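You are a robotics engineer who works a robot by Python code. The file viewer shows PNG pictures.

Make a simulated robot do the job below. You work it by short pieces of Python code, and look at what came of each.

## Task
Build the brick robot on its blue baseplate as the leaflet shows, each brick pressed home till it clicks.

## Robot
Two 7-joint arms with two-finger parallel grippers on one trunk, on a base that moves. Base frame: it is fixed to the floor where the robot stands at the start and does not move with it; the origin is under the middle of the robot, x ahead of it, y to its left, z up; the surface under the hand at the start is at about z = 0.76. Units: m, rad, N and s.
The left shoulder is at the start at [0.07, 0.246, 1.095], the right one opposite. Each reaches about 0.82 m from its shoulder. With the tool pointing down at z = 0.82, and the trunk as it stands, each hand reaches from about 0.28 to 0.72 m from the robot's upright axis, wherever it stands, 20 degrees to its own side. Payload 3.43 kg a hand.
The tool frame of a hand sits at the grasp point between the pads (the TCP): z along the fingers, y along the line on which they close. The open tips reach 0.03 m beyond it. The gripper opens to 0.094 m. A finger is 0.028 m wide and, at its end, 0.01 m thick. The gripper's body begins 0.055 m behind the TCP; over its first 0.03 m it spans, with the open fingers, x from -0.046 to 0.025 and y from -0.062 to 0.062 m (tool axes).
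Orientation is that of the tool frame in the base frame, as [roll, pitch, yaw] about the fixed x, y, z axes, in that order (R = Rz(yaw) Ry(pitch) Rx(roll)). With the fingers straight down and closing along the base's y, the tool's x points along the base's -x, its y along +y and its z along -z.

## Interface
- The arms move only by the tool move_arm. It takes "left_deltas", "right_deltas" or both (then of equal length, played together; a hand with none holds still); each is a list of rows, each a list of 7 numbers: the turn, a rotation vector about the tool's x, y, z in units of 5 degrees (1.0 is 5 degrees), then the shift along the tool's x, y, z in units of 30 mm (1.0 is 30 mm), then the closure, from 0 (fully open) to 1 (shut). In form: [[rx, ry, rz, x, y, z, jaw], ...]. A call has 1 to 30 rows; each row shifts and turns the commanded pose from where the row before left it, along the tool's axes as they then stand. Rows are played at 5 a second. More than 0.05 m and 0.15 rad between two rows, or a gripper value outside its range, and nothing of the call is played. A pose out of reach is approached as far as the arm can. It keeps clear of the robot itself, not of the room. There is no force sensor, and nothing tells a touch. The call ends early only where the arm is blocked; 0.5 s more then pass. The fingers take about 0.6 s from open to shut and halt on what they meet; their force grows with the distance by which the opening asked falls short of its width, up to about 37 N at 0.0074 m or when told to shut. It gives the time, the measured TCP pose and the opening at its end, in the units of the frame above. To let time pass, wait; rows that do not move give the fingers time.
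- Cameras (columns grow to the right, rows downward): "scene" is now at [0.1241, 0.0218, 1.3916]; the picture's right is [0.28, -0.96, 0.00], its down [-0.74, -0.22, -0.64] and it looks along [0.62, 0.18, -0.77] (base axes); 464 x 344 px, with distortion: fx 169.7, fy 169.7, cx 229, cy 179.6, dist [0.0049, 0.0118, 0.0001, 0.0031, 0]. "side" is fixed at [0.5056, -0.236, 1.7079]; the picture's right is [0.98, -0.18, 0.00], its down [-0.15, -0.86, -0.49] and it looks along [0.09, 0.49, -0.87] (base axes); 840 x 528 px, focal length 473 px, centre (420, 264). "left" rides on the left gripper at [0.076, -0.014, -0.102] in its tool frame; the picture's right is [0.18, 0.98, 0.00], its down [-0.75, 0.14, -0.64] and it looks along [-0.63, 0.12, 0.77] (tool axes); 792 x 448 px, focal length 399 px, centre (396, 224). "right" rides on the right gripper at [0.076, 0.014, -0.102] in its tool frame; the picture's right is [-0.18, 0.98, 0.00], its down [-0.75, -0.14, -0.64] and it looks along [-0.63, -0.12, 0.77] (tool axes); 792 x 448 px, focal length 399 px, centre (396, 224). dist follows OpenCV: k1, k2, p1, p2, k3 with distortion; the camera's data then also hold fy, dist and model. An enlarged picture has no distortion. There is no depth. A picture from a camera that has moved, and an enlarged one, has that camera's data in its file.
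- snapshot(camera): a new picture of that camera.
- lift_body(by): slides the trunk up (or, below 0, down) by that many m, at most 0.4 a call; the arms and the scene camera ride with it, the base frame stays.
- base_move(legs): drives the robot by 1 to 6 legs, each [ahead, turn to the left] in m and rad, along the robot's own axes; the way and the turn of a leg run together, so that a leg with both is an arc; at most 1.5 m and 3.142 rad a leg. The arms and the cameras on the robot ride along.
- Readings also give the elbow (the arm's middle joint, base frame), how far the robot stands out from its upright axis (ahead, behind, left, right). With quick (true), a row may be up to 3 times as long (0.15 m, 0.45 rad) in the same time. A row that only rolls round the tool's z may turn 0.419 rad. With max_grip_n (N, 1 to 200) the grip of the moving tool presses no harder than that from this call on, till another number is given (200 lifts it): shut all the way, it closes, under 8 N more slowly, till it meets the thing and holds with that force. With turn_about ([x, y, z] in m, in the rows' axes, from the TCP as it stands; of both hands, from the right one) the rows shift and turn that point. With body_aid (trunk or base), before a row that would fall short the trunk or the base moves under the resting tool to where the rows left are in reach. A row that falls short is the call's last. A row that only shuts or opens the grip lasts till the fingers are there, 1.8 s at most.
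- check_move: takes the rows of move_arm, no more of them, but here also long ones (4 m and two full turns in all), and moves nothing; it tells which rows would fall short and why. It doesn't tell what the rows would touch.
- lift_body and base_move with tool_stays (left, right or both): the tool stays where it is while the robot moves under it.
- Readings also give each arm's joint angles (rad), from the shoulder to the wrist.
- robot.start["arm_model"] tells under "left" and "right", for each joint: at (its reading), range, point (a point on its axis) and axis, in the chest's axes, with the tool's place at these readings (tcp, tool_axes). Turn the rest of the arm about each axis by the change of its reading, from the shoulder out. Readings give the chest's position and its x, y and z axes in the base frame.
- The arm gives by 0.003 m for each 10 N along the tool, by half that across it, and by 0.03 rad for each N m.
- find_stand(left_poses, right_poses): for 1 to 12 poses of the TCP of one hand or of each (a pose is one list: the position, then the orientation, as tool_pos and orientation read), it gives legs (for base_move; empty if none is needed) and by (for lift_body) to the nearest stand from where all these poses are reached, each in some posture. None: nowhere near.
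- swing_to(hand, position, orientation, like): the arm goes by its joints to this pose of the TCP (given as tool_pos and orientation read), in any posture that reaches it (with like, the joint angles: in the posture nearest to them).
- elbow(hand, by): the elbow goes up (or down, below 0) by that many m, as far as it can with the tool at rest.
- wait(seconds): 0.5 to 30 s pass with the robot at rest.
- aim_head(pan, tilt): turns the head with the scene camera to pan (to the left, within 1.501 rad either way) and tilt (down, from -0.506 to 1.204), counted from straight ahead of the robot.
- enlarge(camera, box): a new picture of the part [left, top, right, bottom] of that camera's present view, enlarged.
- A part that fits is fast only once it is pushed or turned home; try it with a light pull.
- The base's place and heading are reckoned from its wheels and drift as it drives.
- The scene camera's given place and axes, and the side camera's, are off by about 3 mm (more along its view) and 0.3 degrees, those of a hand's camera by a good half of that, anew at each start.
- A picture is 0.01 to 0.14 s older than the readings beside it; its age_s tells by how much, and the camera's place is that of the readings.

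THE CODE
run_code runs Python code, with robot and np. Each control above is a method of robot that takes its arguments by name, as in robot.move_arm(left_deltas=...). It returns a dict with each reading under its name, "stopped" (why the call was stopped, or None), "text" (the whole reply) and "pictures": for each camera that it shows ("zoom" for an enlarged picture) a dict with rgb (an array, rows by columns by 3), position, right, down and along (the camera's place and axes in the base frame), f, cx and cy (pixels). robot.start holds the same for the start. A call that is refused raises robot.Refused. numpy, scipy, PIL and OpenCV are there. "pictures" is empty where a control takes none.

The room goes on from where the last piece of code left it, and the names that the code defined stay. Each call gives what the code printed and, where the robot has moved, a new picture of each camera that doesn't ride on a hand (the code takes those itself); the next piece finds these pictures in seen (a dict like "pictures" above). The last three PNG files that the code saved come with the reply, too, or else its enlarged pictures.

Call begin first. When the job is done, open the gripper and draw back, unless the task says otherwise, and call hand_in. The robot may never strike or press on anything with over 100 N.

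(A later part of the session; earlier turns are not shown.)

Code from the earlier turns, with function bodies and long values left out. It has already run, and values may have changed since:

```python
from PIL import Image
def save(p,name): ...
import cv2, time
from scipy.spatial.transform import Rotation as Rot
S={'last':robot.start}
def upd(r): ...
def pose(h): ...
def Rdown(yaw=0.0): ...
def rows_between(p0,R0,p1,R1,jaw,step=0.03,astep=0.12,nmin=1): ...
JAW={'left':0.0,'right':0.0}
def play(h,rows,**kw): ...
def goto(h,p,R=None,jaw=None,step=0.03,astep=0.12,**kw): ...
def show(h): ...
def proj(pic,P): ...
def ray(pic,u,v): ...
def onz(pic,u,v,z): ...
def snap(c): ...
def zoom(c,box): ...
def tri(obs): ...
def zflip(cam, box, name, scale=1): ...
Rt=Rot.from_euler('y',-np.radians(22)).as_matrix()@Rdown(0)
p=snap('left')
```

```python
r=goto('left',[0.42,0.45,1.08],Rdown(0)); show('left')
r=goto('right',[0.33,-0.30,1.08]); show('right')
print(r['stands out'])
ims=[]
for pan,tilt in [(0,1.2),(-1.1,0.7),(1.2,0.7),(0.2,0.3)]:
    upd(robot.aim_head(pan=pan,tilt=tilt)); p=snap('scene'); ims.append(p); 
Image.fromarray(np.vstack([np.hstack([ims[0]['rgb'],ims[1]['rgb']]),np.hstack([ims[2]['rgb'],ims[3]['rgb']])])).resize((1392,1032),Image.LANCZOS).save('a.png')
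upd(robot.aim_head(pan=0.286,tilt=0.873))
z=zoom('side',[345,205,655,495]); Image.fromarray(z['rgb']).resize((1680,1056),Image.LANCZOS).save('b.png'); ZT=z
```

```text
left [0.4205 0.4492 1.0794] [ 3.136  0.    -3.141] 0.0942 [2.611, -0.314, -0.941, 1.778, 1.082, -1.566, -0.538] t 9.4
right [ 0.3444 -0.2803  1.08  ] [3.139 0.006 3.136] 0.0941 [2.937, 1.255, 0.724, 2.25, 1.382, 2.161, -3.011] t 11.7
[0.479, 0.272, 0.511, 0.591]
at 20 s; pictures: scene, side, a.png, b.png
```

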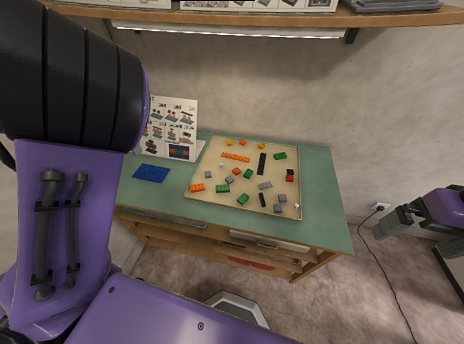

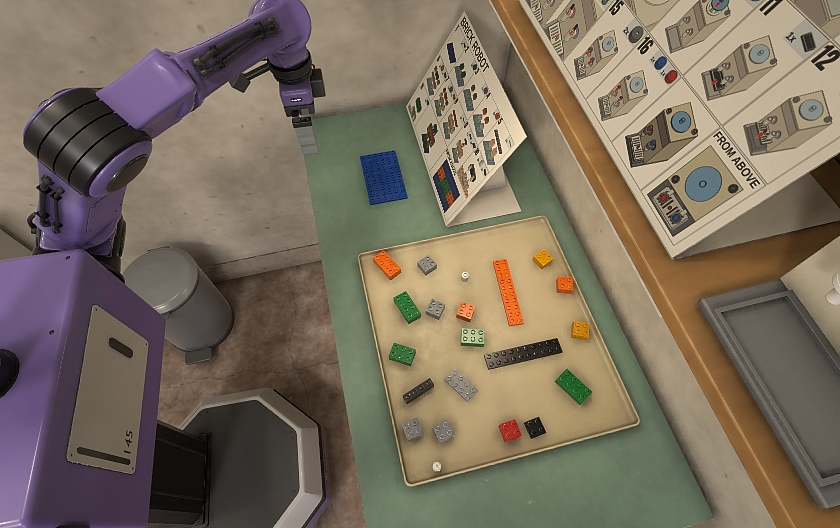

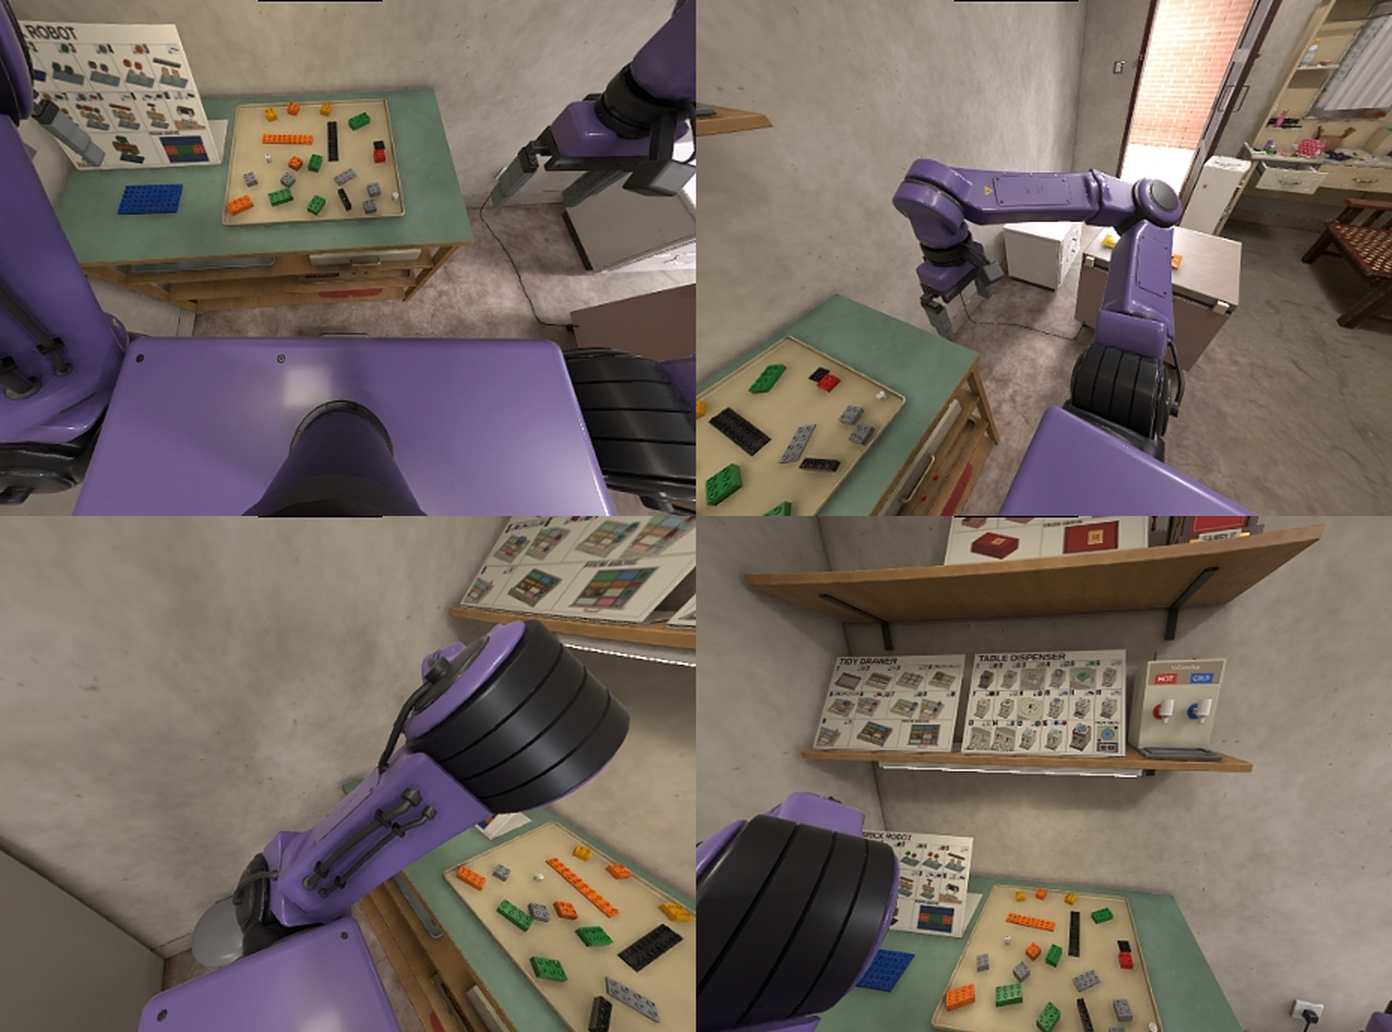

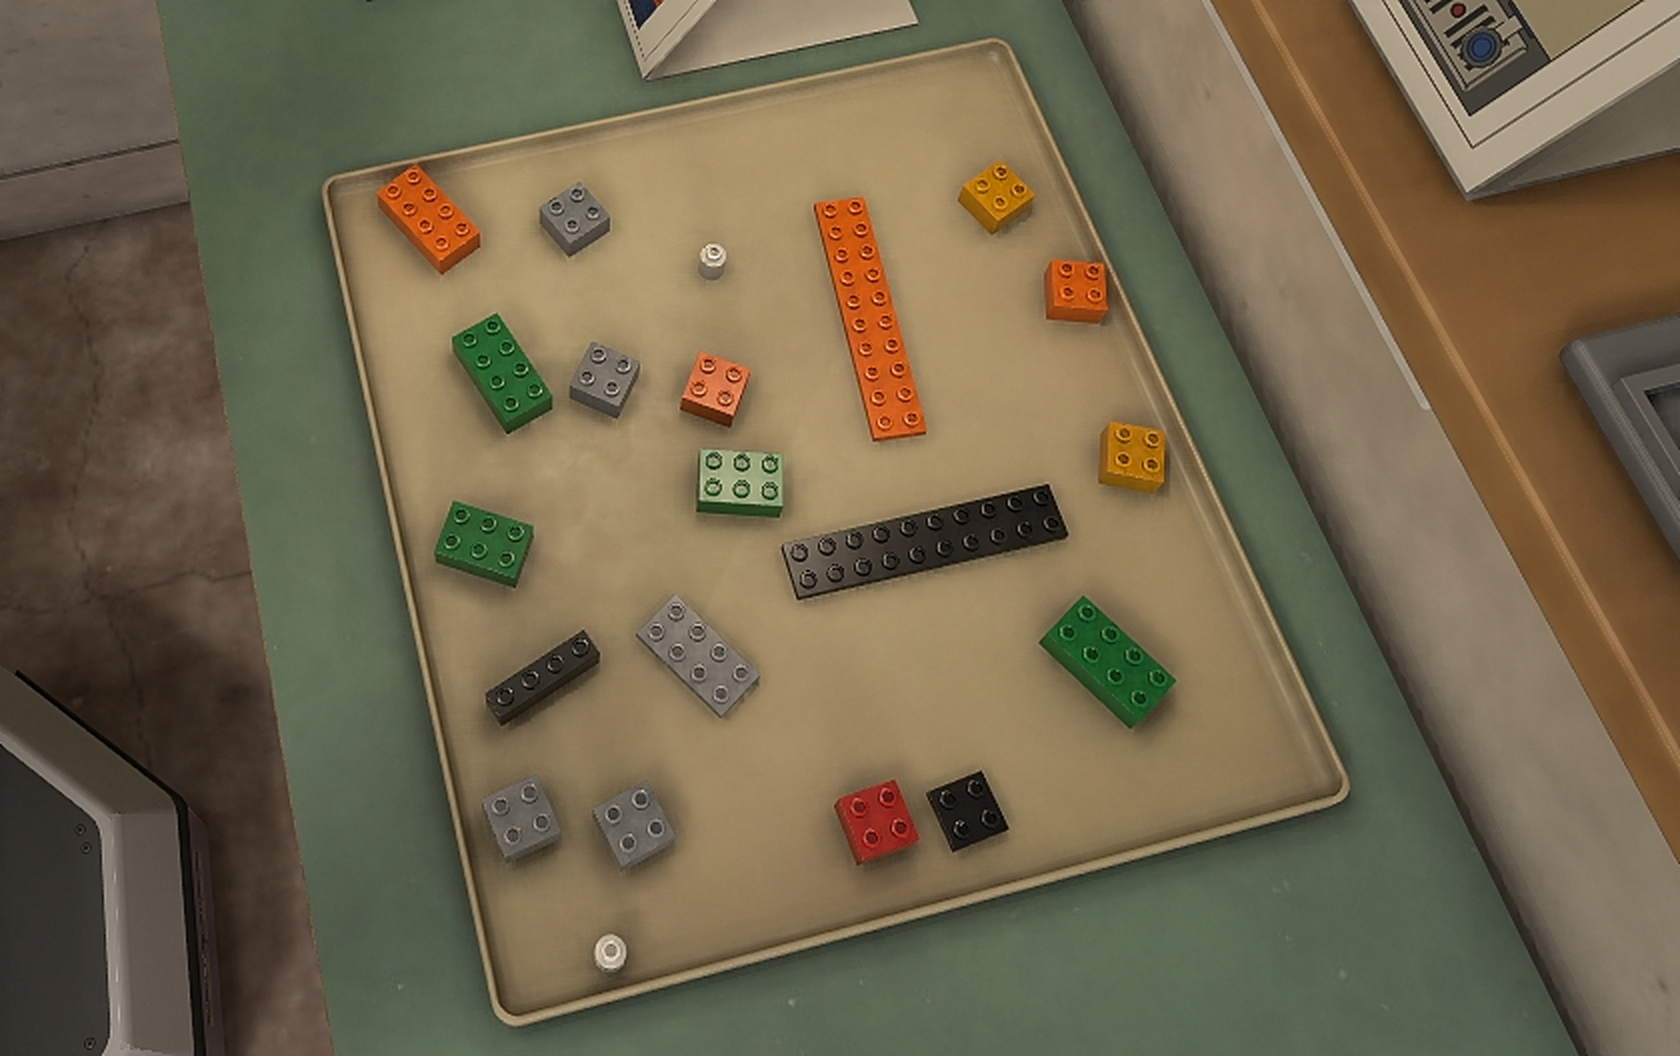

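```python
# stud-top picks in the 2x enlarged tray picture: first and last stud (diagonal), and one neighbour
raw={
'or24':((2,4),'B',[(413,176),(462,228),(441,243),(393,190)]),
'gyA':((2,2),'B',[(577,193),(593,213),(571,226),(555,205)]),
'whA':((1,1),'B',[(713,252)]),
'orP':((2,10),'P',[(856,206),(911,418),(884,422),(830,210)]),
'yeA':((2,2),'B',[(1000,172),(1018,190),(1000,202),(981,185)]),
'orA':((2,2),'B',[(1093,271),(1094,294),(1067,293),(1066,270)]),
'gr24A':((2,4),'B',[(492,326),(534,390),(511,404),(469,340)]),
'gyB':((2,2),'B',[(623,365),(611,387),(587,377),(598,355)]),
'orB':((2,2),'B',[(733,373),(725,397),(699,388),(708,364)]),
'gr23A':((2,3),'B',[(713,461),(770,464),(770,491),(713,487)]),
'yeB':((2,2),'B',[(1153,438),(1152,464),(1123,459),(1124,434)]),
'gr23B':((2,3),'B',[(461,514),(516,532),(507,558),(451,541)]),
'bkP':((2,10),'P',[(799,551),(1041,496),(1051,523),(808,579)]),
'bk14':((1,4),'B',[(505,696),(580,647)]),
'gyP':((2,4),'P',[(676,611),(741,673),(720,694),(656,631)]),
'gr24B':((2,4),'B',[(1087,612),(1158,677),(1138,697),(1068,632)]),
'gyC':((2,2),'B',[(529,792),(541,822),(512,835),(500,805)]),
'gyD':((2,2),'B',[(641,799),(656,828),(627,843),(612,814)]),
'red':((2,2),'B',[(888,796),(900,827),(871,837),(859,806)]),
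'bk22':((2,2),'P',[(976,788),(990,818),(961,829),(948,799)]),
'whB':((1,1),'B',[(610,952)]),
}
ZTAB=0.765
PART={}
for k,(dim,t,pts) in raw.items():
    z=ZTAB+0.003+(0.0192 if t=='B' else 0.0064)+0.0034
    P=np.array([onz(ZT,u/2,v/2,z) for u,v in pts]); c=P.mean(0)
    if len(P)==4: d=(P[1]-P[0]+P[2]-P[3])/2
    elif len(P)==2: d=P[1]-P[0]
    else: d=np.array([0,1.,0])
    PART[k]=dict(dim=dim,t=t,c=c,yaw=np.arctan2(d[1],d[0]))
    print(k,np.round(c,3),round(np.degrees(PART[k]['yaw']),1),round(np.linalg.norm(d)/max(1,dim[1]-1)*1000,2))
sd=seen['side']
print('edge',onz(sd,299,121,ZTAB),onz(sd,366,527,ZTAB),onz(sd,405,104,ZTAB))
for zb in (0.15,0.25,0.35): print('base',zb,[np.round(onz(sd,*uv,zb)[:2],3) for uv in [(272,389),(321,425),(326,497),(205,400)]])
# shelf corner
p=ims[3]
print('shelf',tri([(p,(1252-696)/1.5,(765-516)/1.5),(ims[1],(772-696)/1.5,122/1.5)]))
for zs in (1.2,1.25,1.3): print(zs,np.round(onz(sd,497,0,zs),3),np.round(onz(sd,800,527,zs),3),np.round(onz(p,(1252-696)/1.5,(765-516)/1.5,zs),3),np.round(onz(p,(803-696)/1.5,(753-516)/1.5,zs),3))
```

```text
or24 [0.525 0.293 0.791] -60.3 16.13
gyA [0.614 0.277 0.791] -66.4 17.44
whA [0.691 0.232 0.791] 90.0 1000.0
orP [0.778 0.183 0.778] -92.3 15.94
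yeA [0.876 0.245 0.791] -62.2 15.93
orA [0.903 0.174 0.791] -106.7 15.6
gr24A [0.553 0.182 0.791] -68.7 15.99
gyB [0.612 0.167 0.791] -126.5 15.63
orB [0.674 0.149 0.791] -120.7 16.22
gr23A [0.675 0.09  0.791] -14.0 16.05
yeB [0.901 0.066 0.791] -111.8 15.8
gr23B [0.526 0.081 0.791] -28.3 16.26
bkP [0.771 0.041 0.778] 2.8 15.93
bk14 [0.545 0.001 0.791] 22.9 15.88
gyP [ 0.631 -0.     0.778] -55.7 15.94
gr24B [ 0.847 -0.044  0.791] -57.7 15.81
gyC [ 0.521 -0.068  0.791] -77.2 16.01
gyD [ 0.578 -0.082  0.791] -73.0 15.96
red [ 0.702 -0.102  0.791] -83.1 15.91
bk22 [ 0.751 -0.105  0.778] -81.1 15.86
whB [ 0.554 -0.141  0.791] 90.0 1000.0
edge [0.35187626 0.79682935 0.765     ] [ 0.41435036 -0.21192761  0.765     ] [0.65131719 0.81076127 0.765     ]
base 0.15 [array([0.099, 0.254]), array([0.249, 0.11 ]), array([ 0.248, -0.098]), array([-0.117,  0.256])]
base 0.25 [array([0.125, 0.222]), array([0.265, 0.088]), array([ 0.264, -0.107]), array([-0.077,  0.225])]
base 0.35 [array([0.151, 0.191]), array([0.282, 0.066]), array([ 0.281, -0.116]), array([-0.037,  0.193])]
shelf (array([ 0.78104722, -0.3329149 ,  1.31437719]), [array([-0.6,  1. ]), array([-0.4, -1.5])])
1.2 [0.791 0.562 1.2  ] [ 0.857 -0.295  1.2  ] [ 1.387 -0.668  1.2  ] [1.237 1.565 1.2  ]
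1.25 [0.763 0.483 1.25 ] [ 0.823 -0.29   1.25 ] [ 1.13  -0.527  1.25 ] [1.011 1.246 1.25 ]
1.3 [0.735 0.405 1.3  ] [ 0.788 -0.284  1.3  ] [ 0.873 -0.385  1.3  ] [0.785 0.926 1.3  ]
at 20 s; pictures: none, as the robot has not moved
```

```python
from scipy.optimize import least_squares
AM=robot.start['arm_model']['left']
AT=np.array(AM['at']);PT=np.array(AM['point']);AX=np.array(AM['axis']);AX/=np.linalg.norm(AX,axis=1)[:,None];RG=np.array(AM['range'])
def fk(q):
    R=np.eye(3);t=np.zeros(3);pts=[]
    for i in range(7):
        pts.append(R@PT[i]+t)
        Ri=Rot.from_rotvec(AX[i]*(q[i]-AT[i])).as_matrix()
        t=t+R@(PT[i]-Ri@PT[i]);R=R@Ri
    return R@np.array(AM['tcp'])+t, R@np.array(AM['tool_axes']).T, np.array(pts)
def ik(p,R,q0):
    def f(q):
        pp,RR,_=fk(q)
        return np.r_[(pp-p)*10,Rot.from_matrix(R.T@RR).as_rotvec(),0.003*(q-q0)]
    s=least_squares(f,np.clip(q0,RG[:,0]+0.11,RG[:,1]-0.11),bounds=(RG[:,0]+0.1,RG[:,1]-0.1),max_nfev=60)
    return s.x,np.linalg.norm(s.fun[:6])
print(fk(S['last']['left_joint angles'])[0]+S['last']['chest position'],S['last']['left_tool_pos'])
def test(bx,by,hd,cz=1.095):
    Rb=Rot.from_euler('z',hd).as_matrix()
    T=[('place',[0.553,0.56,0.81],-87),('place+',[0.553,0.56,0.81],93),('placeH',[0.553,0.62,0.98],-87),('placeH+',[0.553,0.62,0.98],93)]+[(k,[*PART[k]['c'][:2],0.80],np.degrees(hd)+30) for k in ['orA','yeB','yeA','gr24B','gr23B','gr24A','whB','gyC']]
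    for n,p,y in T:
        pc=Rb.T@(np.array(p)-[bx,by,cz]);Rc=Rb.T@Rdown(np.radians(y))
        q,e=ik(pc,Rc,np.array([2.3,0.4,-0.7,1.5,0.8,-1.3,0.]))
        el=Rb@fk(q)[2][3]+[bx,by,cz]
        print(n,round(e,3),np.round(q,2),np.round(el,2))
test(0.08,0.0,np.radians(-48))
```

```text
[0.42143154 0.44786329 1.07842713] [0.4203, 0.4488, 1.0795]
place 0.0 [ 2.29  1.2  -1.68  1.39  1.54 -1.27 -2.84] [0.56 0.26 1.15]
place+ 0.0 [ 2.26  1.2  -1.67  1.39  1.56 -1.28  0.3 ] [0.56 0.26 1.15]
placeH 0.0 [ 2.87  1.13 -2.39  1.07  1.5  -1.71 -2.53] [0.52 0.29 1.2 ]
placeH+ 0.0 [ 2.87  1.13 -2.39  1.07  1.5  -1.71  0.61] [0.52 0.29 1.2 ]
orA 0.0 [ 1.82  0.77 -0.58  0.71  0.81 -1.29 -0.2 ] [0.6  0.11 1.12]
yeB 0.0 [ 1.8   0.58 -0.56  0.76  0.83 -1.27 -0.04] [0.59 0.05 1.12]
yeA 0.0 [ 1.98  0.86 -0.68  0.87  0.74 -1.19 -0.38] [0.6  0.14 1.14]
gr24B 0.0 [ 1.92  0.3  -0.55  1.06  0.82 -1.11  0.03] [ 0.56 -0.02  1.16]
gr23B 0.186 [ 2.31 -0.08 -0.66  2.41  1.4  -0.69 -0.99] [ 0.46 -0.06  1.27]
gr24A 0.035 [ 2.31  0.2  -0.97  2.41  1.61 -0.67 -1.59] [0.52 0.01 1.27]
whB 0.0 [ 2.4  -0.26 -0.16  2.09  0.89 -0.51  0.  ] [ 0.4  -0.09  1.28]
gyC 0.0 [ 2.51 -0.07 -0.14  2.35  0.77 -0.26 -0.18] [ 0.43 -0.04  1.31]
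at 20 s; pictures: none, as the robot has not moved
```

```python
r=upd(robot.base_move(legs=[[0.08,0],[0,-0.84]])); print(r['text'])
upd(robot.aim_head(pan=1.3,tilt=0.85));
```

```text
t: 23.7
left_tool_pos: [0.6963, 0.0013, 1.0788]
left_orientation: [3.139, -0.002, 2.325]
left_grip_width: 0.0942
left_joint angles: [2.613, -0.312, -0.937, 1.778, 1.08, -1.566, -0.536]
left_elbow: [0.3675, -0.0445, 1.3309]
right_tool_pos: [0.1114, -0.4411, 1.0812]
right_orientation: [3.14, 0.003, 2.318]
right_grip_width: 0.0941
right_joint angles: [2.941, 1.255, 0.723, 2.248, 1.382, 2.164, -3.016]
right_elbow: [-0.2189, -0.4356, 1.1969]
trunk travel left (down, up): [-0.675, 0.165]
robot x, y, heading: [0.0811, -0.0019, -0.817]
stands out: [0.478, 0.272, 0.511, 0.59]
chest position: [0.081, -0.0002, 1.0956]
chest axes: [[0.6848, -0.7287, -0.0001], [0.7287, 0.6848, -0.0004], [0.0004, 0.0002, 1.0]]
head pan, tilt: [0.288, 0.874]
at 25 s; pictures: scene, side
```

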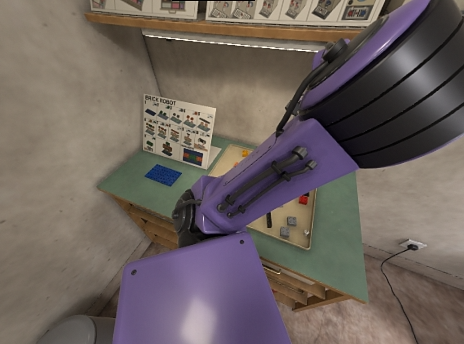

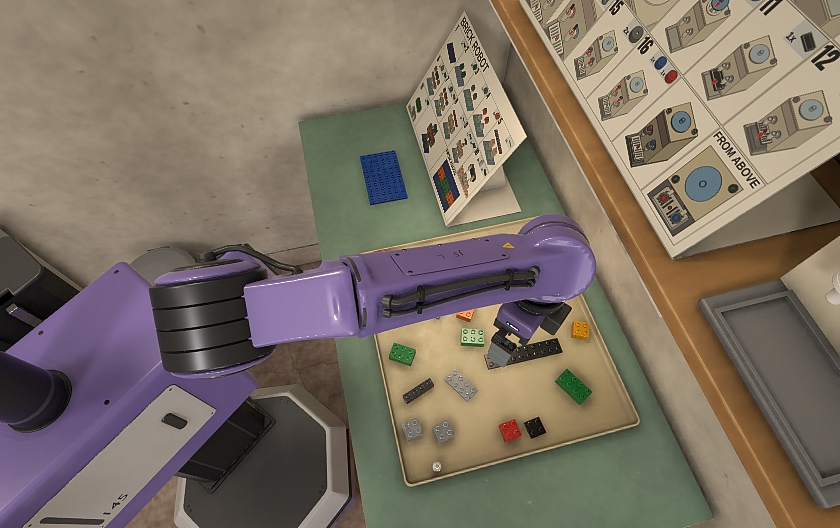

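```python
D=np.radians
def chk(p,R,h='left',jaw=None):
    p0,R0=pose(h)
    rows=rows_between(p0,R0,np.array(p,float),R,JAW[h] if jaw is None else jaw,0.045,0.14)[:30]
    r=robot.check_move(**{h+'_deltas':rows}); return r
r=chk([0.58,0.33,1.0],Rdown(D(30))); print(r)
r=goto('left',[0.58,0.33,1.0],Rdown(D(30))); show('left')
r=chk([0.553,0.53,0.90],Rdown(D(93))); print(r['text'])
r=goto('left',[0.553,0.53,0.90],Rdown(D(93))); show('left')
p=snap('left'); save(p,'l.png')
```

```text
{'stopped': None, 'text': 'every row is in reach', 'every row is in reach': '', 'pictures': {}}
left [0.5796 0.3304 1.0002] [ 3.141e+00  3.000e-03 -2.621e+00] 0.0942 [2.597, 0.122, -1.641, 2.126, 0.991, -1.223, -0.346] t 28.4
every row is in reach
left [0.551  0.5291 0.8998] [ 3.141e+00 -1.000e-03 -1.516e+00] 0.0942 [2.665, 0.873, -1.895, 1.597, 1.199, -1.215, 0.389] t 31.0
at 31 s; pictures: scene, side, l.png
```

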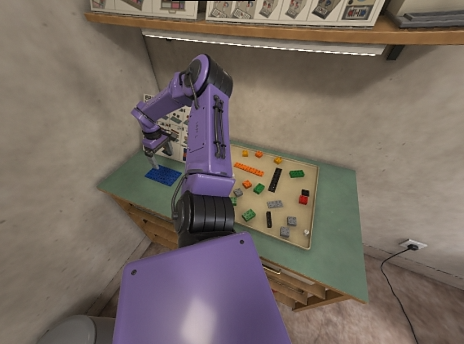

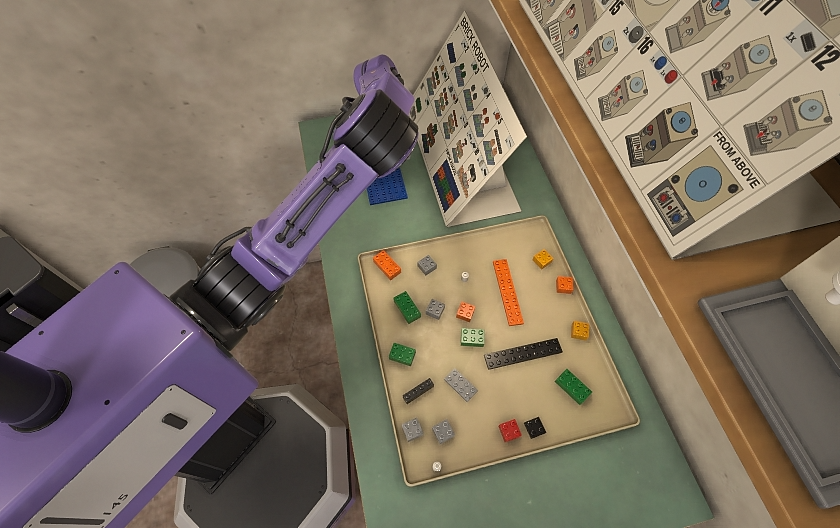

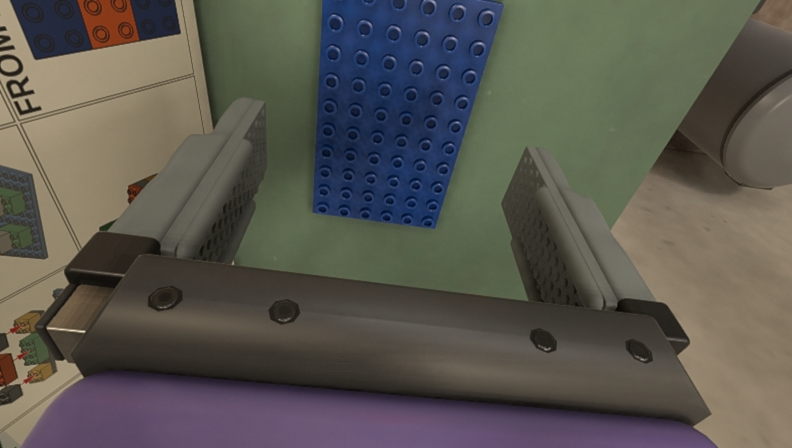

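```python
def view(extra=None):
    r=robot.snapshot(camera='left'); p=r['pictures']['left']; p['tcp']=pose('left'); return p
r=robot.snapshot(camera='left'); print(r.keys())
r=upd(robot.wait(seconds=0.5)); show('left')
CAL=[]
for pp,y in [([0.553,0.50,0.88],93),([0.555,0.53,0.83],93),([0.53,0.53,0.88],50),([0.50,0.55,0.87],0),([0.52,0.58,0.87],-45),([0.55,0.61,0.86],-75),([0.50,0.56,0.96],0),([0.553,0.48,0.97],93),([0.57,0.52,0.88],125)]:
    r=goto('left',pp,Rdown(D(y))); show('left'); r=upd(robot.wait(seconds=0.5)); show('left')
    CAL.append(view())
    if len(CAL)==2:
        z=zoom('left',[300,0,500,113]); save(z,'z.png')
def mosaic(ims,nc,name,s=1):
    ims=list(ims)
    while len(ims)%nc: ims.append(np.zeros_like(ims[0]))
    im=Image.fromarray(np.vstack([np.hstack(ims[i:i+nc]) for i in range(0,len(ims),nc)]))
    if s!=1: im=im.resize((int(im.width*s),int(im.height*s)),Image.LANCZOS)
    im.save(name)
mosaic([c['rgb'] for c in CAL],3,'a.png',0.6)
```

```text
dict_keys(['stopped', 'text', 'taken', 'pictures'])
left [0.551  0.5293 0.8998] [ 3.141e+00 -1.000e-03 -1.516e+00] 0.0942 [2.663, 0.873, -1.895, 1.599, 1.199, -1.213, 0.387] t 31.5
left [0.5545 0.5013 0.8815] [-3.140e+00  1.000e-03 -1.518e+00] 0.0942 [2.625, 0.824, -1.803, 1.709, 1.187, -1.11, 0.347] t 32.5
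left [0.5544 0.5011 0.8814] [ 3.141e+00 -1.000e-03 -1.518e+00] 0.0942 [2.625, 0.824, -1.803, 1.709, 1.187, -1.112, 0.347] t 33.0
left [0.5551 0.5308 0.8304] [ 3.141e+00 -1.000e-03 -1.518e+00] 0.0942 [2.658, 1.011, -1.796, 1.557, 1.197, -1.056, 0.325] t 34.0
left [0.5552 0.531  0.8301] [ 3.141e+00 -1.000e-03 -1.518e+00] 0.0942 [2.658, 1.011, -1.794, 1.559, 1.197, -1.054, 0.323] t 34.6
left [0.5312 0.5294 0.8798] [-3.14   0.    -2.268] 0.0942 [2.665, 0.901, -1.902, 1.655, 1.232, -1.154, -0.466] t 36.5
left [0.5313 0.5295 0.8797] [ 3.14   0.    -2.271] 0.0942 [2.665, 0.902, -1.902, 1.651, 1.232, -1.155, -0.464] t 37.0
left [0.498  0.5486 0.869 ] [ 3.141e+00 -3.000e-03 -3.137e+00] 0.0942 [2.669, 0.991, -1.984, 1.628, 1.33, -1.196, -1.433] t 39.3
left [0.4982 0.5485 0.8689] [ 3.141e+00 -3.000e-03 -3.135e+00] 0.0942 [2.667, 0.991, -1.984, 1.628, 1.328, -1.196, -1.431] t 39.8
left [0.521  0.5799 0.8713] [3.141e+00 3.000e-03 2.353e+00] 0.0942 [2.637, 1.098, -2.007, 1.435, 1.398, -1.312, -2.119] t 41.8
left [0.5208 0.5797 0.8711] [3.141e+00 3.000e-03 2.353e+00] 0.0942 [2.637, 1.098, -2.007, 1.438, 1.398, -1.311, -2.121] t 42.3
left [0.5508 0.6116 0.86  ] [ 3.138e+00 -1.000e-03  1.829e+00] 0.0942 [2.613, 1.237, -2.018, 1.196, 1.463, -1.398, -2.506] t 43.8
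left [0.5508 0.6117 0.8599] [ 3.138e+00 -1.000e-03  1.829e+00] 0.0942 [2.613, 1.237, -2.018, 1.197, 1.463, -1.396, -2.508] t 44.3
left [0.4996 0.5589 0.9613] [3.137e+00 1.000e-03 3.140e+00] 0.0942 [2.552, 0.925, -2.114, 1.578, 1.47, -1.518, -1.325] t 47.0
left [0.4995 0.5589 0.9613] [ 3.139e+00 -1.000e-03  3.140e+00] 0.0942 [2.552, 0.925, -2.114, 1.578, 1.468, -1.518, -1.323] t 47.5
left [0.5542 0.4791 0.9677] [ 3.141e+00  1.000e-03 -1.515e+00] 0.0942 [2.349, 0.684, -1.885, 1.773, 1.461, -1.496, 0.412] t 51.0
left [0.554  0.4802 0.9689] [ 3.141e+00  1.000e-03 -1.515e+00] 0.0942 [2.351, 0.686, -1.887, 1.772, 1.461, -1.496, 0.412] t 51.5
left [0.5696 0.5193 0.8789] [ 3.131 -0.005 -0.962] 0.0942 [2.313, 0.934, -1.728, 1.585, 1.492, -1.346, 0.927] t 53.1
left [0.5694 0.5194 0.8787] [ 3.131 -0.005 -0.963] 0.0942 [2.313, 0.934, -1.728, 1.587, 1.492, -1.344, 0.925] t 53.6
at 54 s; pictures: scene, side, z.png, a.png
```

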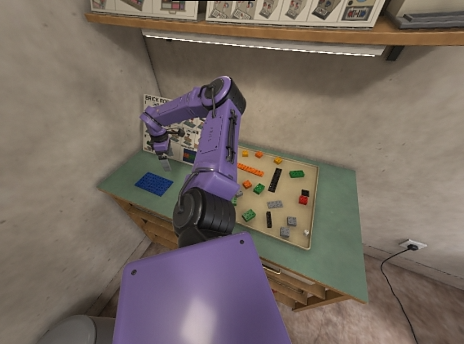

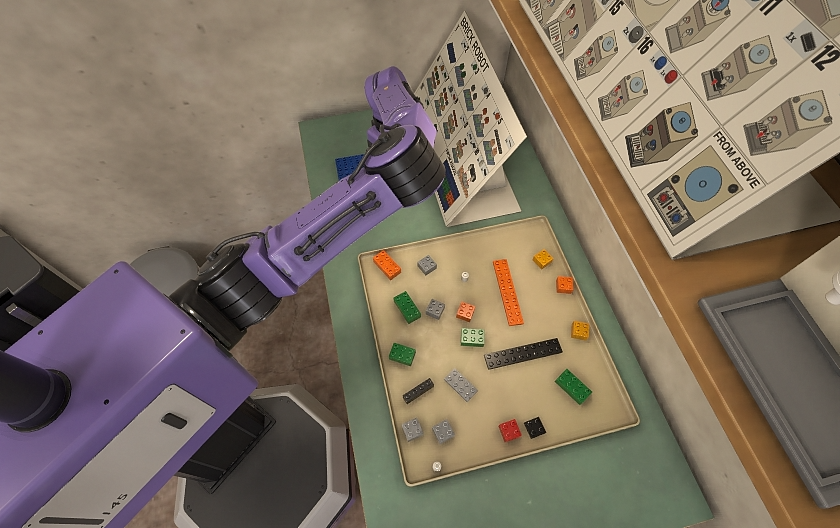

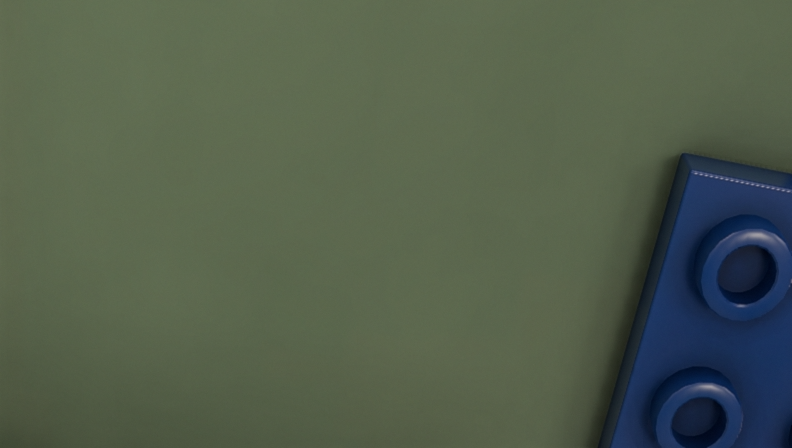

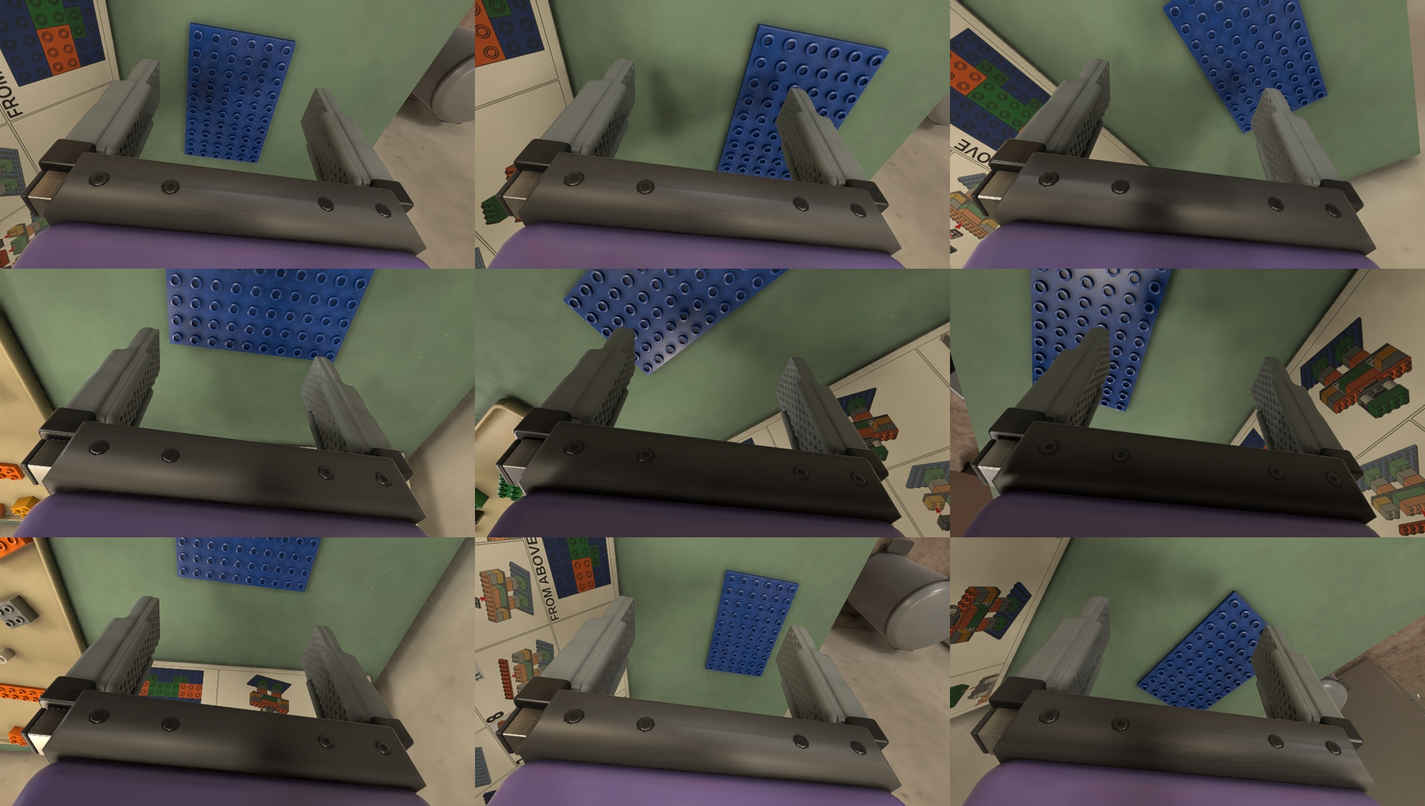

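```python
mosaic([CAL[0]['rgb'],CAL[1]['rgb'],CAL[7]['rgb'],CAL[8]['rgb']],2,'a.png',1)
z=zoom('scene',[115,140,205,210]); save(z,'z.png')
print(CAL[0]['position'],CAL[1]['position'])
```

```text
[0.5715 0.4261 0.9843] [0.5734 0.4535 0.934 ]
at 54 s; pictures: a.png, z.png
```

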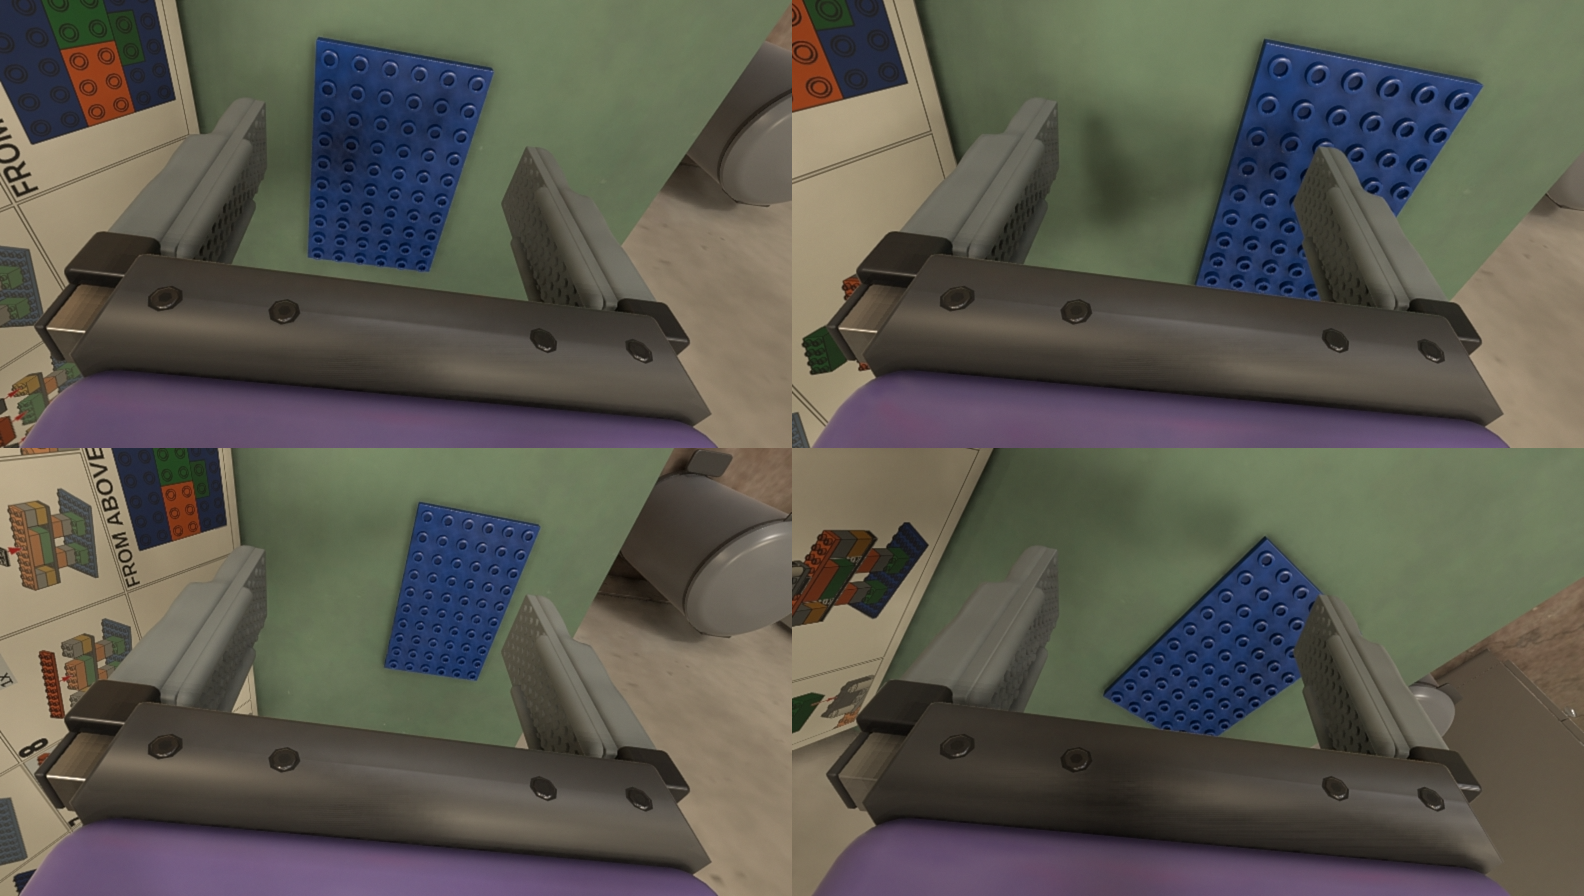

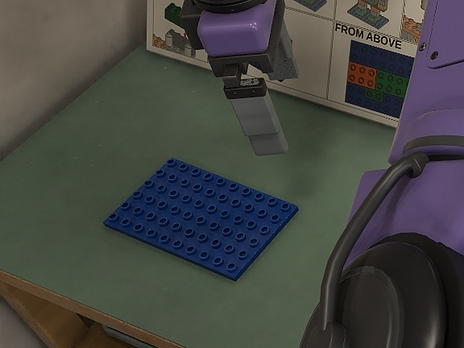

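```python
def pnp_world(pic,obj,uv):
    K=np.array([[pic['f'],0,pic['cx']],[0,pic['f'],pic['cy']],[0,0,1]])
    ok,rv,tv=cv2.solvePnP(np.array(obj,float),np.array(uv,float),K,None,flags=cv2.SOLVEPNP_IPPE)
    Rc=np.array([pic['right'],pic['down'],pic['along']]).T
    R=Rc@cv2.Rodrigues(rv)[0]; t=Rc@tv[:,0]+pic['position']
    return np.round(t,4),np.round(Rot.from_matrix(R).as_euler('xyz',degrees=True),2)
obj=[[.048,-.08,0],[-.048,-.08,0],[-.048,.08,0],[.048,.08,0]]
print(pnp_world(CAL[0],obj,[(317,41),(493,73),(430,271),(308,257)]))
print(pnp_world(CAL[7],obj,[(419,57),(540,79),(476,232),(384,219)]))
for z in (0.765,0.77,0.775): print(onz(CAL[1],1265-792,45,z),onz(CAL[1],1482-792,86,z),onz(CAL[7],419,57,z),onz(CAL[0],317,41,z))
```

```text
(array([0.5442, 0.5707, 0.7635]), array([-0.51,  0.05,  4.21]))
(array([0.4806, 0.5697, 0.762 ]), array([-0.36, -0.6 ,  3.26]))
[0.53220183 0.49257123 0.765     ] [0.43609506 0.48631722 0.765     ] [0.53324455 0.49228756 0.765     ] [0.59750448 0.49380483 0.765     ]
[0.53342071 0.49141527 0.77      ] [0.44015734 0.4853463  0.77      ] [0.53388535 0.490848   0.77      ] [0.59691158 0.49226117 0.77      ]
[0.53463959 0.49025932 0.775     ] [0.44421961 0.48437537 0.775     ] [0.53452615 0.48940844 0.775     ] [0.59631868 0.49071751 0.775     ]
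at 54 s; pictures: none, as the robot has not moved
```

```python
from scipy.optimize import minimize
from scipy.ndimage import map_coordinates
PI=0.016;HB=0.0192;HP=0.0064;HS=0.0034;RO=0.0048;RI=0.0029;GAP=0.0001
def T_(R=None,t=None):
    T=np.eye(4)
    if R is not None:T[:3,:3]=R
    if t is not None:T[:3,3]=t
    return T
inv=np.linalg.inv
def Rz(a): return Rot.from_euler('z',a).as_matrix()
def ap(T,P): return P@T[:3,:3].T+T[:3,3]
def box(nx,ny,h,c=(0,0,0),rnd=False): return dict(nx=nx,ny=ny,h=h,c=np.array(c,float),rnd=rnd)  # c: bottom centre
def studs(b):
    return np.array([[b['c'][0]+(i-(b['nx']-1)/2)*PI,b['c'][1]+(j-(b['ny']-1)/2)*PI,b['c'][2]+b['h']] for i in range(b['nx']) for j in range(b['ny'])])
def lims(b):
    e=np.array([b['nx']*PI/2-GAP,b['ny']*PI/2-GAP,0]); return b['c']-e,b['c']+e+[0,0,b['h']]
def edges(boxes,ds=0.0012,nc=20):
    P=[];Tn=[];K=[]
    a=np.linspace(0,2*np.pi,nc,endpoint=False);C=np.c_[np.cos(a),np.sin(a),0*a];Ct=np.c_[-np.sin(a),np.cos(a),0*a]
    def line(p,q,k):
        n=max(2,int(np.linalg.norm(q-p)/ds));s=(np.arange(n)+.5)/n
        P.append(p+np.outer(s,q-p));Tn.append(np.tile((q-p)/np.linalg.norm(q-p),(n,1)));K.append(np.full(n,k))
    for b in boxes:
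        for s in studs(b):
            for r_,k in((RO,0),(RI,1)):
                P.append(s+[0,0,HS]+C*r_);Tn.append(Ct);K.append(np.full(nc,k))
        lo,hi=lims(b)
        if b['rnd']:
            a2=np.linspace(0,2*np.pi,48,endpoint=False)
            for z,k in((hi[2],2),(lo[2],3)):
                P.append(np.c_[b['c'][0]+0.0079*np.cos(a2),b['c'][1]+0.0079*np.sin(a2),0*a2+z]);Tn.append(np.c_[-np.sin(a2),np.cos(a2),0*a2]);K.append(np.full(48,k))
            continue
        cs=[(lo[0],lo[1]),(hi[0],lo[1]),(hi[0],hi[1]),(lo[0],hi[1])]
        for i in range(4):
            p,q=cs[i],cs[(i+1)%4]
            line(np.r_[p,hi[2]],np.r_[q,hi[2]],2);line(np.r_[p,lo[2]],np.r_[q,lo[2]],3);line(np.r_[p,lo[2]],np.r_[p,hi[2]],4)
    return np.vstack(P),np.vstack(Tn),np.concatenate(K)
def hitbox(P,o,lo,hi):
    d=o-P;d=np.where(np.abs(d)<1e-9,1e-9,d)
    t1=(lo-P)/d;t2=(hi-P)/d
    tn=np.minimum(t1,t2).max(1);tf=np.maximum(t1,t2).min(1)
    return (tf>np.maximum(tn,0))&(tn<1)
def hitcyl(P,o,c,r,z0,z1):
    d=o-P;ta=np.clip((z0-P[:,2])/d[:,2],0,1);tb=np.clip((z1-P[:,2])/d[:,2],0,1)
    t=np.clip(((c[:2]-P[:,:2])*d[:,:2]).sum(1)/((d[:,:2]**2).sum(1)+1e-12),np.minimum(ta,tb),np.maximum(ta,tb))
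    return (np.linalg.norm(P[:,:2]+d[:,:2]*t[:,None]-c[:2],axis=1)<r)&(np.abs(tb-ta)>1e-6)
def occl(P,o,boxes,m=-0.00005):
    h=np.zeros(len(P),bool)
    for b in boxes:
        lo,hi=lims(b)
        if b['rnd']: h|=hitcyl(P,o,b['c'],0.0079+m,lo[2]-m,hi[2]+m)
        else: h|=hitbox(P,o,lo-m,hi+m)
        for s in studs(b): h|=hitcyl(P,o,s,RO+max(m,0.0003),s[2],s[2]+HS+m)
    return h
# camera in tool frame (nominal, from the pictures' data)
def camT(p): 
    R=np.array([p['right'],p['down'],p['along']]).T;U,_,V=np.linalg.svd(R);return T_(U@V,p['position'])
Xs=[inv(T_(c['tcp'][1],c['tcp'][0]))@camT(c) for c in CAL]
for X in Xs: print(np.round(X[:3,3]*1000,2),np.round(Rot.from_matrix(Xs[0][:3,:3].T@X[:3,:3]).as_rotvec()*1000,1))
XC=T_(Rot.from_matrix([X[:3,:3] for X in Xs]).mean().as_matrix(),np.mean([X[:3,3] for X in Xs],0))
def gripocc(Pt,w):
    o=XC[:3,3];h=hitbox(Pt,o,np.array([-0.05,-0.07,-0.09]),np.array([0.0265,0.07,-0.0535]))
    for s in(1,-1):
        for th,xw,z0,z1 in((0.0115,0.0148,0.0,0.031),(0.021,0.016,-0.06,0.008)):
            y=sorted([s*(w/2-0.0003),s*(w/2+th)])
            h|=hitbox(Pt,o,np.array([-xw,y[0],z0]),np.array([xw,y[1],z1]))
    return h
def pcam(pic,P): return np.c_[pic['cx']-OFF+pic['f']*P[:,0]/P[:,2],pic['cy']-OFF+pic['f']*P[:,1]/P[:,2]]
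OFF=0.5
def grads(pic,sig):
    key=('g',sig)
    if key not in pic:
        I=np.log(pic['rgb'].astype(np.float32)+25)
        I=cv2.GaussianBlur(I,(0,0),sig)
        gx=cv2.Sobel(I,cv2.CV_32F,1,0,ksize=1)/2;gy=cv2.Sobel(I,cv2.CV_32F,0,1,ksize=1)/2
        pic[key]=np.dstack([(gx*gx).sum(2),(gx*gy).sum(2),(gy*gy).sum(2)])*sig**2,np.dstack([gx,gy])*sig
    return pic[key][1]
def samp(G,uv):
    x=np.clip(uv[:,0],0,G.shape[1]-1.001);y=np.clip(uv[:,1],0,G.shape[0]-1.001)
    x0=x.astype(int);y0=y.astype(int);fx=(x-x0)[:,None];fy=(y-y0)[:,None]
    return (G[y0,x0]*(1-fx)+G[y0,x0+1]*fx)*(1-fy)+(G[y0+1,x0]*(1-fx)+G[y0+1,x0+1]*fx)*fy
class Term:
    # one picture, one model; Tcm: model in camera frame
    def __init__(s,pic,boxes,Tcm,w,others=(),kinds=(0,1,2,3,4),fitboxes=None):
        P,Tn,K=edges(boxes if fitboxes is None else fitboxes);o=inv(Tcm)[:3,3]
        Pc=ap(Tcm,P);uv=pcam(pic,Pc);H,W=pic['rgb'].shape[:2]
        v=(Pc[:,2]>0.02)&(uv[:,0]>4)&(uv[:,0]<W-5)&(uv[:,1]>4)&(uv[:,1]<H-5)&np.isin(K,kinds)
        P,Tn,K,Pc=P[v],Tn[v],K[v],Pc[v]
        v=~occl(P,o,boxes)
        if w is not None: v&=~gripocc(ap(XC,Pc),w)
        for bx,Tco in others: v&=~occl(ap(inv(Tco),Pc),inv(Tco)[:3,3],bx,0.0008)
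        s.P,s.K,s.pic=P[v],K[v],pic
        t=pcam(pic,ap(Tcm,s.P+Tn[v]*1e-4))-pcam(pic,ap(Tcm,s.P));t/=np.linalg.norm(t,axis=1)[:,None]+1e-12
        s.n=np.c_[-t[:,1],t[:,0]]
    def uv(s,Tcm): return pcam(s.pic,ap(Tcm,s.P))
    def resp(s,Tcm,sig):
        g=samp(grads(s.pic,sig),s.uv(Tcm))
        gn=g[:,:3]*s.n[:,:1]+g[:,3:]*s.n[:,1:];gt=g[:,:3]*s.n[:,1:]-g[:,3:]*s.n[:,:1]
        f=lambda x:np.sqrt(np.sqrt((x**2).sum(1)+1e-4))
        return f(gn)-0.6*f(gt)
def dT(x,c=np.zeros(3)):
    R=Rot.from_rotvec(x[3:]).as_matrix();return T_(R,c-R@c+x[:3])
def refine(terms,Ts,free=(0,1,2,3,4,5),sigs=(2,1.2,0.8)):
    # finds the shift M in the model frame, Tcm -> Tcm@M
    free=list(free);c=np.vstack([t.P for t in terms]).mean(0) if len(free)==6 else np.zeros(3);M=np.eye(4)
    def mk(y):
        x=np.zeros(6);x[free]=y;return dT(x,c)
    J=np.array([np.concatenate([((t.uv(T@mk(e*1e-5))-t.uv(T))*t.n).sum(1) for t,T in zip(terms,Ts)])/1e-5 for e in np.eye(len(free))]).T
    ev,V=np.linalg.eigh(J.T@J/len(J));W=V/np.sqrt(ev+1e-9);y=np.zeros(len(free))
    for sg in sigs:
        f=lambda y:-np.concatenate([t.resp(T@mk(W@y),sg) for t,T in zip(terms,Ts)]).mean()*30
        r=minimize(f,y,method='L-BFGS-B',options=dict(eps=0.02,maxiter=40),jac='3-point' if False else None,bounds=[(v-2.5*sg,v+2.5*sg) for v in y]);y=r.x
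    return mk(W@y),-r.fun/30
def gridsearch(term,Tcm,rng,st,yaws,sig):
    best=(-9,None);g=np.arange(-rng,rng+1e-9,st)
    import copy;t=copy.copy(term);k=max(1,len(t.P)//500);idx=np.random.RandomState(0).permutation(len(t.P))[:500];t.P=t.P[idx];t.n=t.n[idx]
    for a in yaws:
        R=Rz(a)
        for x in g:
            for y in g:
                M=T_(R,[x,y,0]);sc=t.resp(Tcm@M,sig).mean()
                if sc>best[0]:best=(sc,M)
    return best[1],best[0]
def overlay(pic,items,s=2,crop=None):
    im=cv2.resize(pic['rgb'],None,fx=s,fy=s,interpolation=cv2.INTER_CUBIC)
    im=(255*(im/255.)**0.7).astype(np.uint8)
    for uv,col in items:
        for u,v in uv: cv2.circle(im,(int(round(((u+.5)*s-.5)*16)),int(round(((v+.5)*s-.5)*16))),10,col,-1,cv2.LINE_AA,4)
    if crop is not None: im=im[int(crop[1]*s):int(crop[3]*s),int(crop[0]*s):int(crop[2]*s)]
    return im
BASE=[box(6,10,HP,(0,0,-HP))]
TP=T_(Rz(D(3.5)),[0.4803,0.5697,0.764])
FIT=[]
t0=time.time()
for i,c in enumerate(CAL):
    T0=TP if i else T_(Rz(D(3.5)),[0.5442,0.5707,0.764])
    Tcm=inv(camT(c))@T0;t=Term(c,BASE,Tcm,0.094)
    M,sc=gridsearch(t,Tcm,0.005,0.001,[0],1.5);Tcm=Tcm@M
    for it in range(2):
        t=Term(c,BASE,Tcm,0.094);M,sc=refine([t],[Tcm]);Tcm=Tcm@M
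    FIT.append((Tcm,t));Tw=camT(c)@Tcm
    print(i,len(t.P),round(sc,3),np.round(Tw[:3,3]*1000,2),np.round(Rot.from_matrix(Tw[:3,:3]).as_euler('xyz',degrees=True),2))
print(time.time()-t0)
Image.fromarray(overlay(CAL[1],[(FIT[1][1].uv(FIT[1][0]),(255,255,0))],4,(380,20,710,310))).save('a.png')
```

```text
[  75.9   -13.06 -102.83] [0. 0. 0.]
[  78.46  -14.02 -103.83] [-1.6  0.4  1.9]
[  77.75  -14.49 -101.72] [-0.5 -0.7  1.7]
[  76.01  -15.04 -102.78] [-2.7 -1.4  2.7]
[  75.45  -15.03 -102.24] [-0.6  1.   3.9]
[  74.68  -15.31 -103.48] [-1.   0.4  3.7]
[  76.48  -16.66 -102.47] [-1.3  1.3  2.3]
[  76.91  -14.17 -102.49] [0.1 0.5 3.9]
[  77.03  -12.55 -104.85] [-2.6  0.8  0.3]
0 2700 0.321 [544.51 569.25 766.32] [ 0.03 -0.15  4.05]
1 1704 0.35 [479.99 567.87 767.79] [ 0.17 -0.25  3.36]
2 2007 0.32 [481.09 567.81 765.12] [-0.03 -0.    3.38]
3 1994 0.337 [480.85 566.26 765.32] [-0.03  0.2   3.52]
4 1535 0.359 [480.5  565.98 765.33] [0.1  0.27 3.42]
5 1420 0.38 [479.4  566.91 766.86] [ 0.21 -0.16  3.43]
6 1502 0.296 [480.6  565.4  766.54] [0.11 0.47 3.52]
7 3051 0.273 [480.89 568.02 766.29] [-0.21 -0.34  3.37]
8 2141 0.345 [478.62 568.25 767.71] [0.15 0.08 3.39]
24.22721219062805
at 54 s; pictures: a.png
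```

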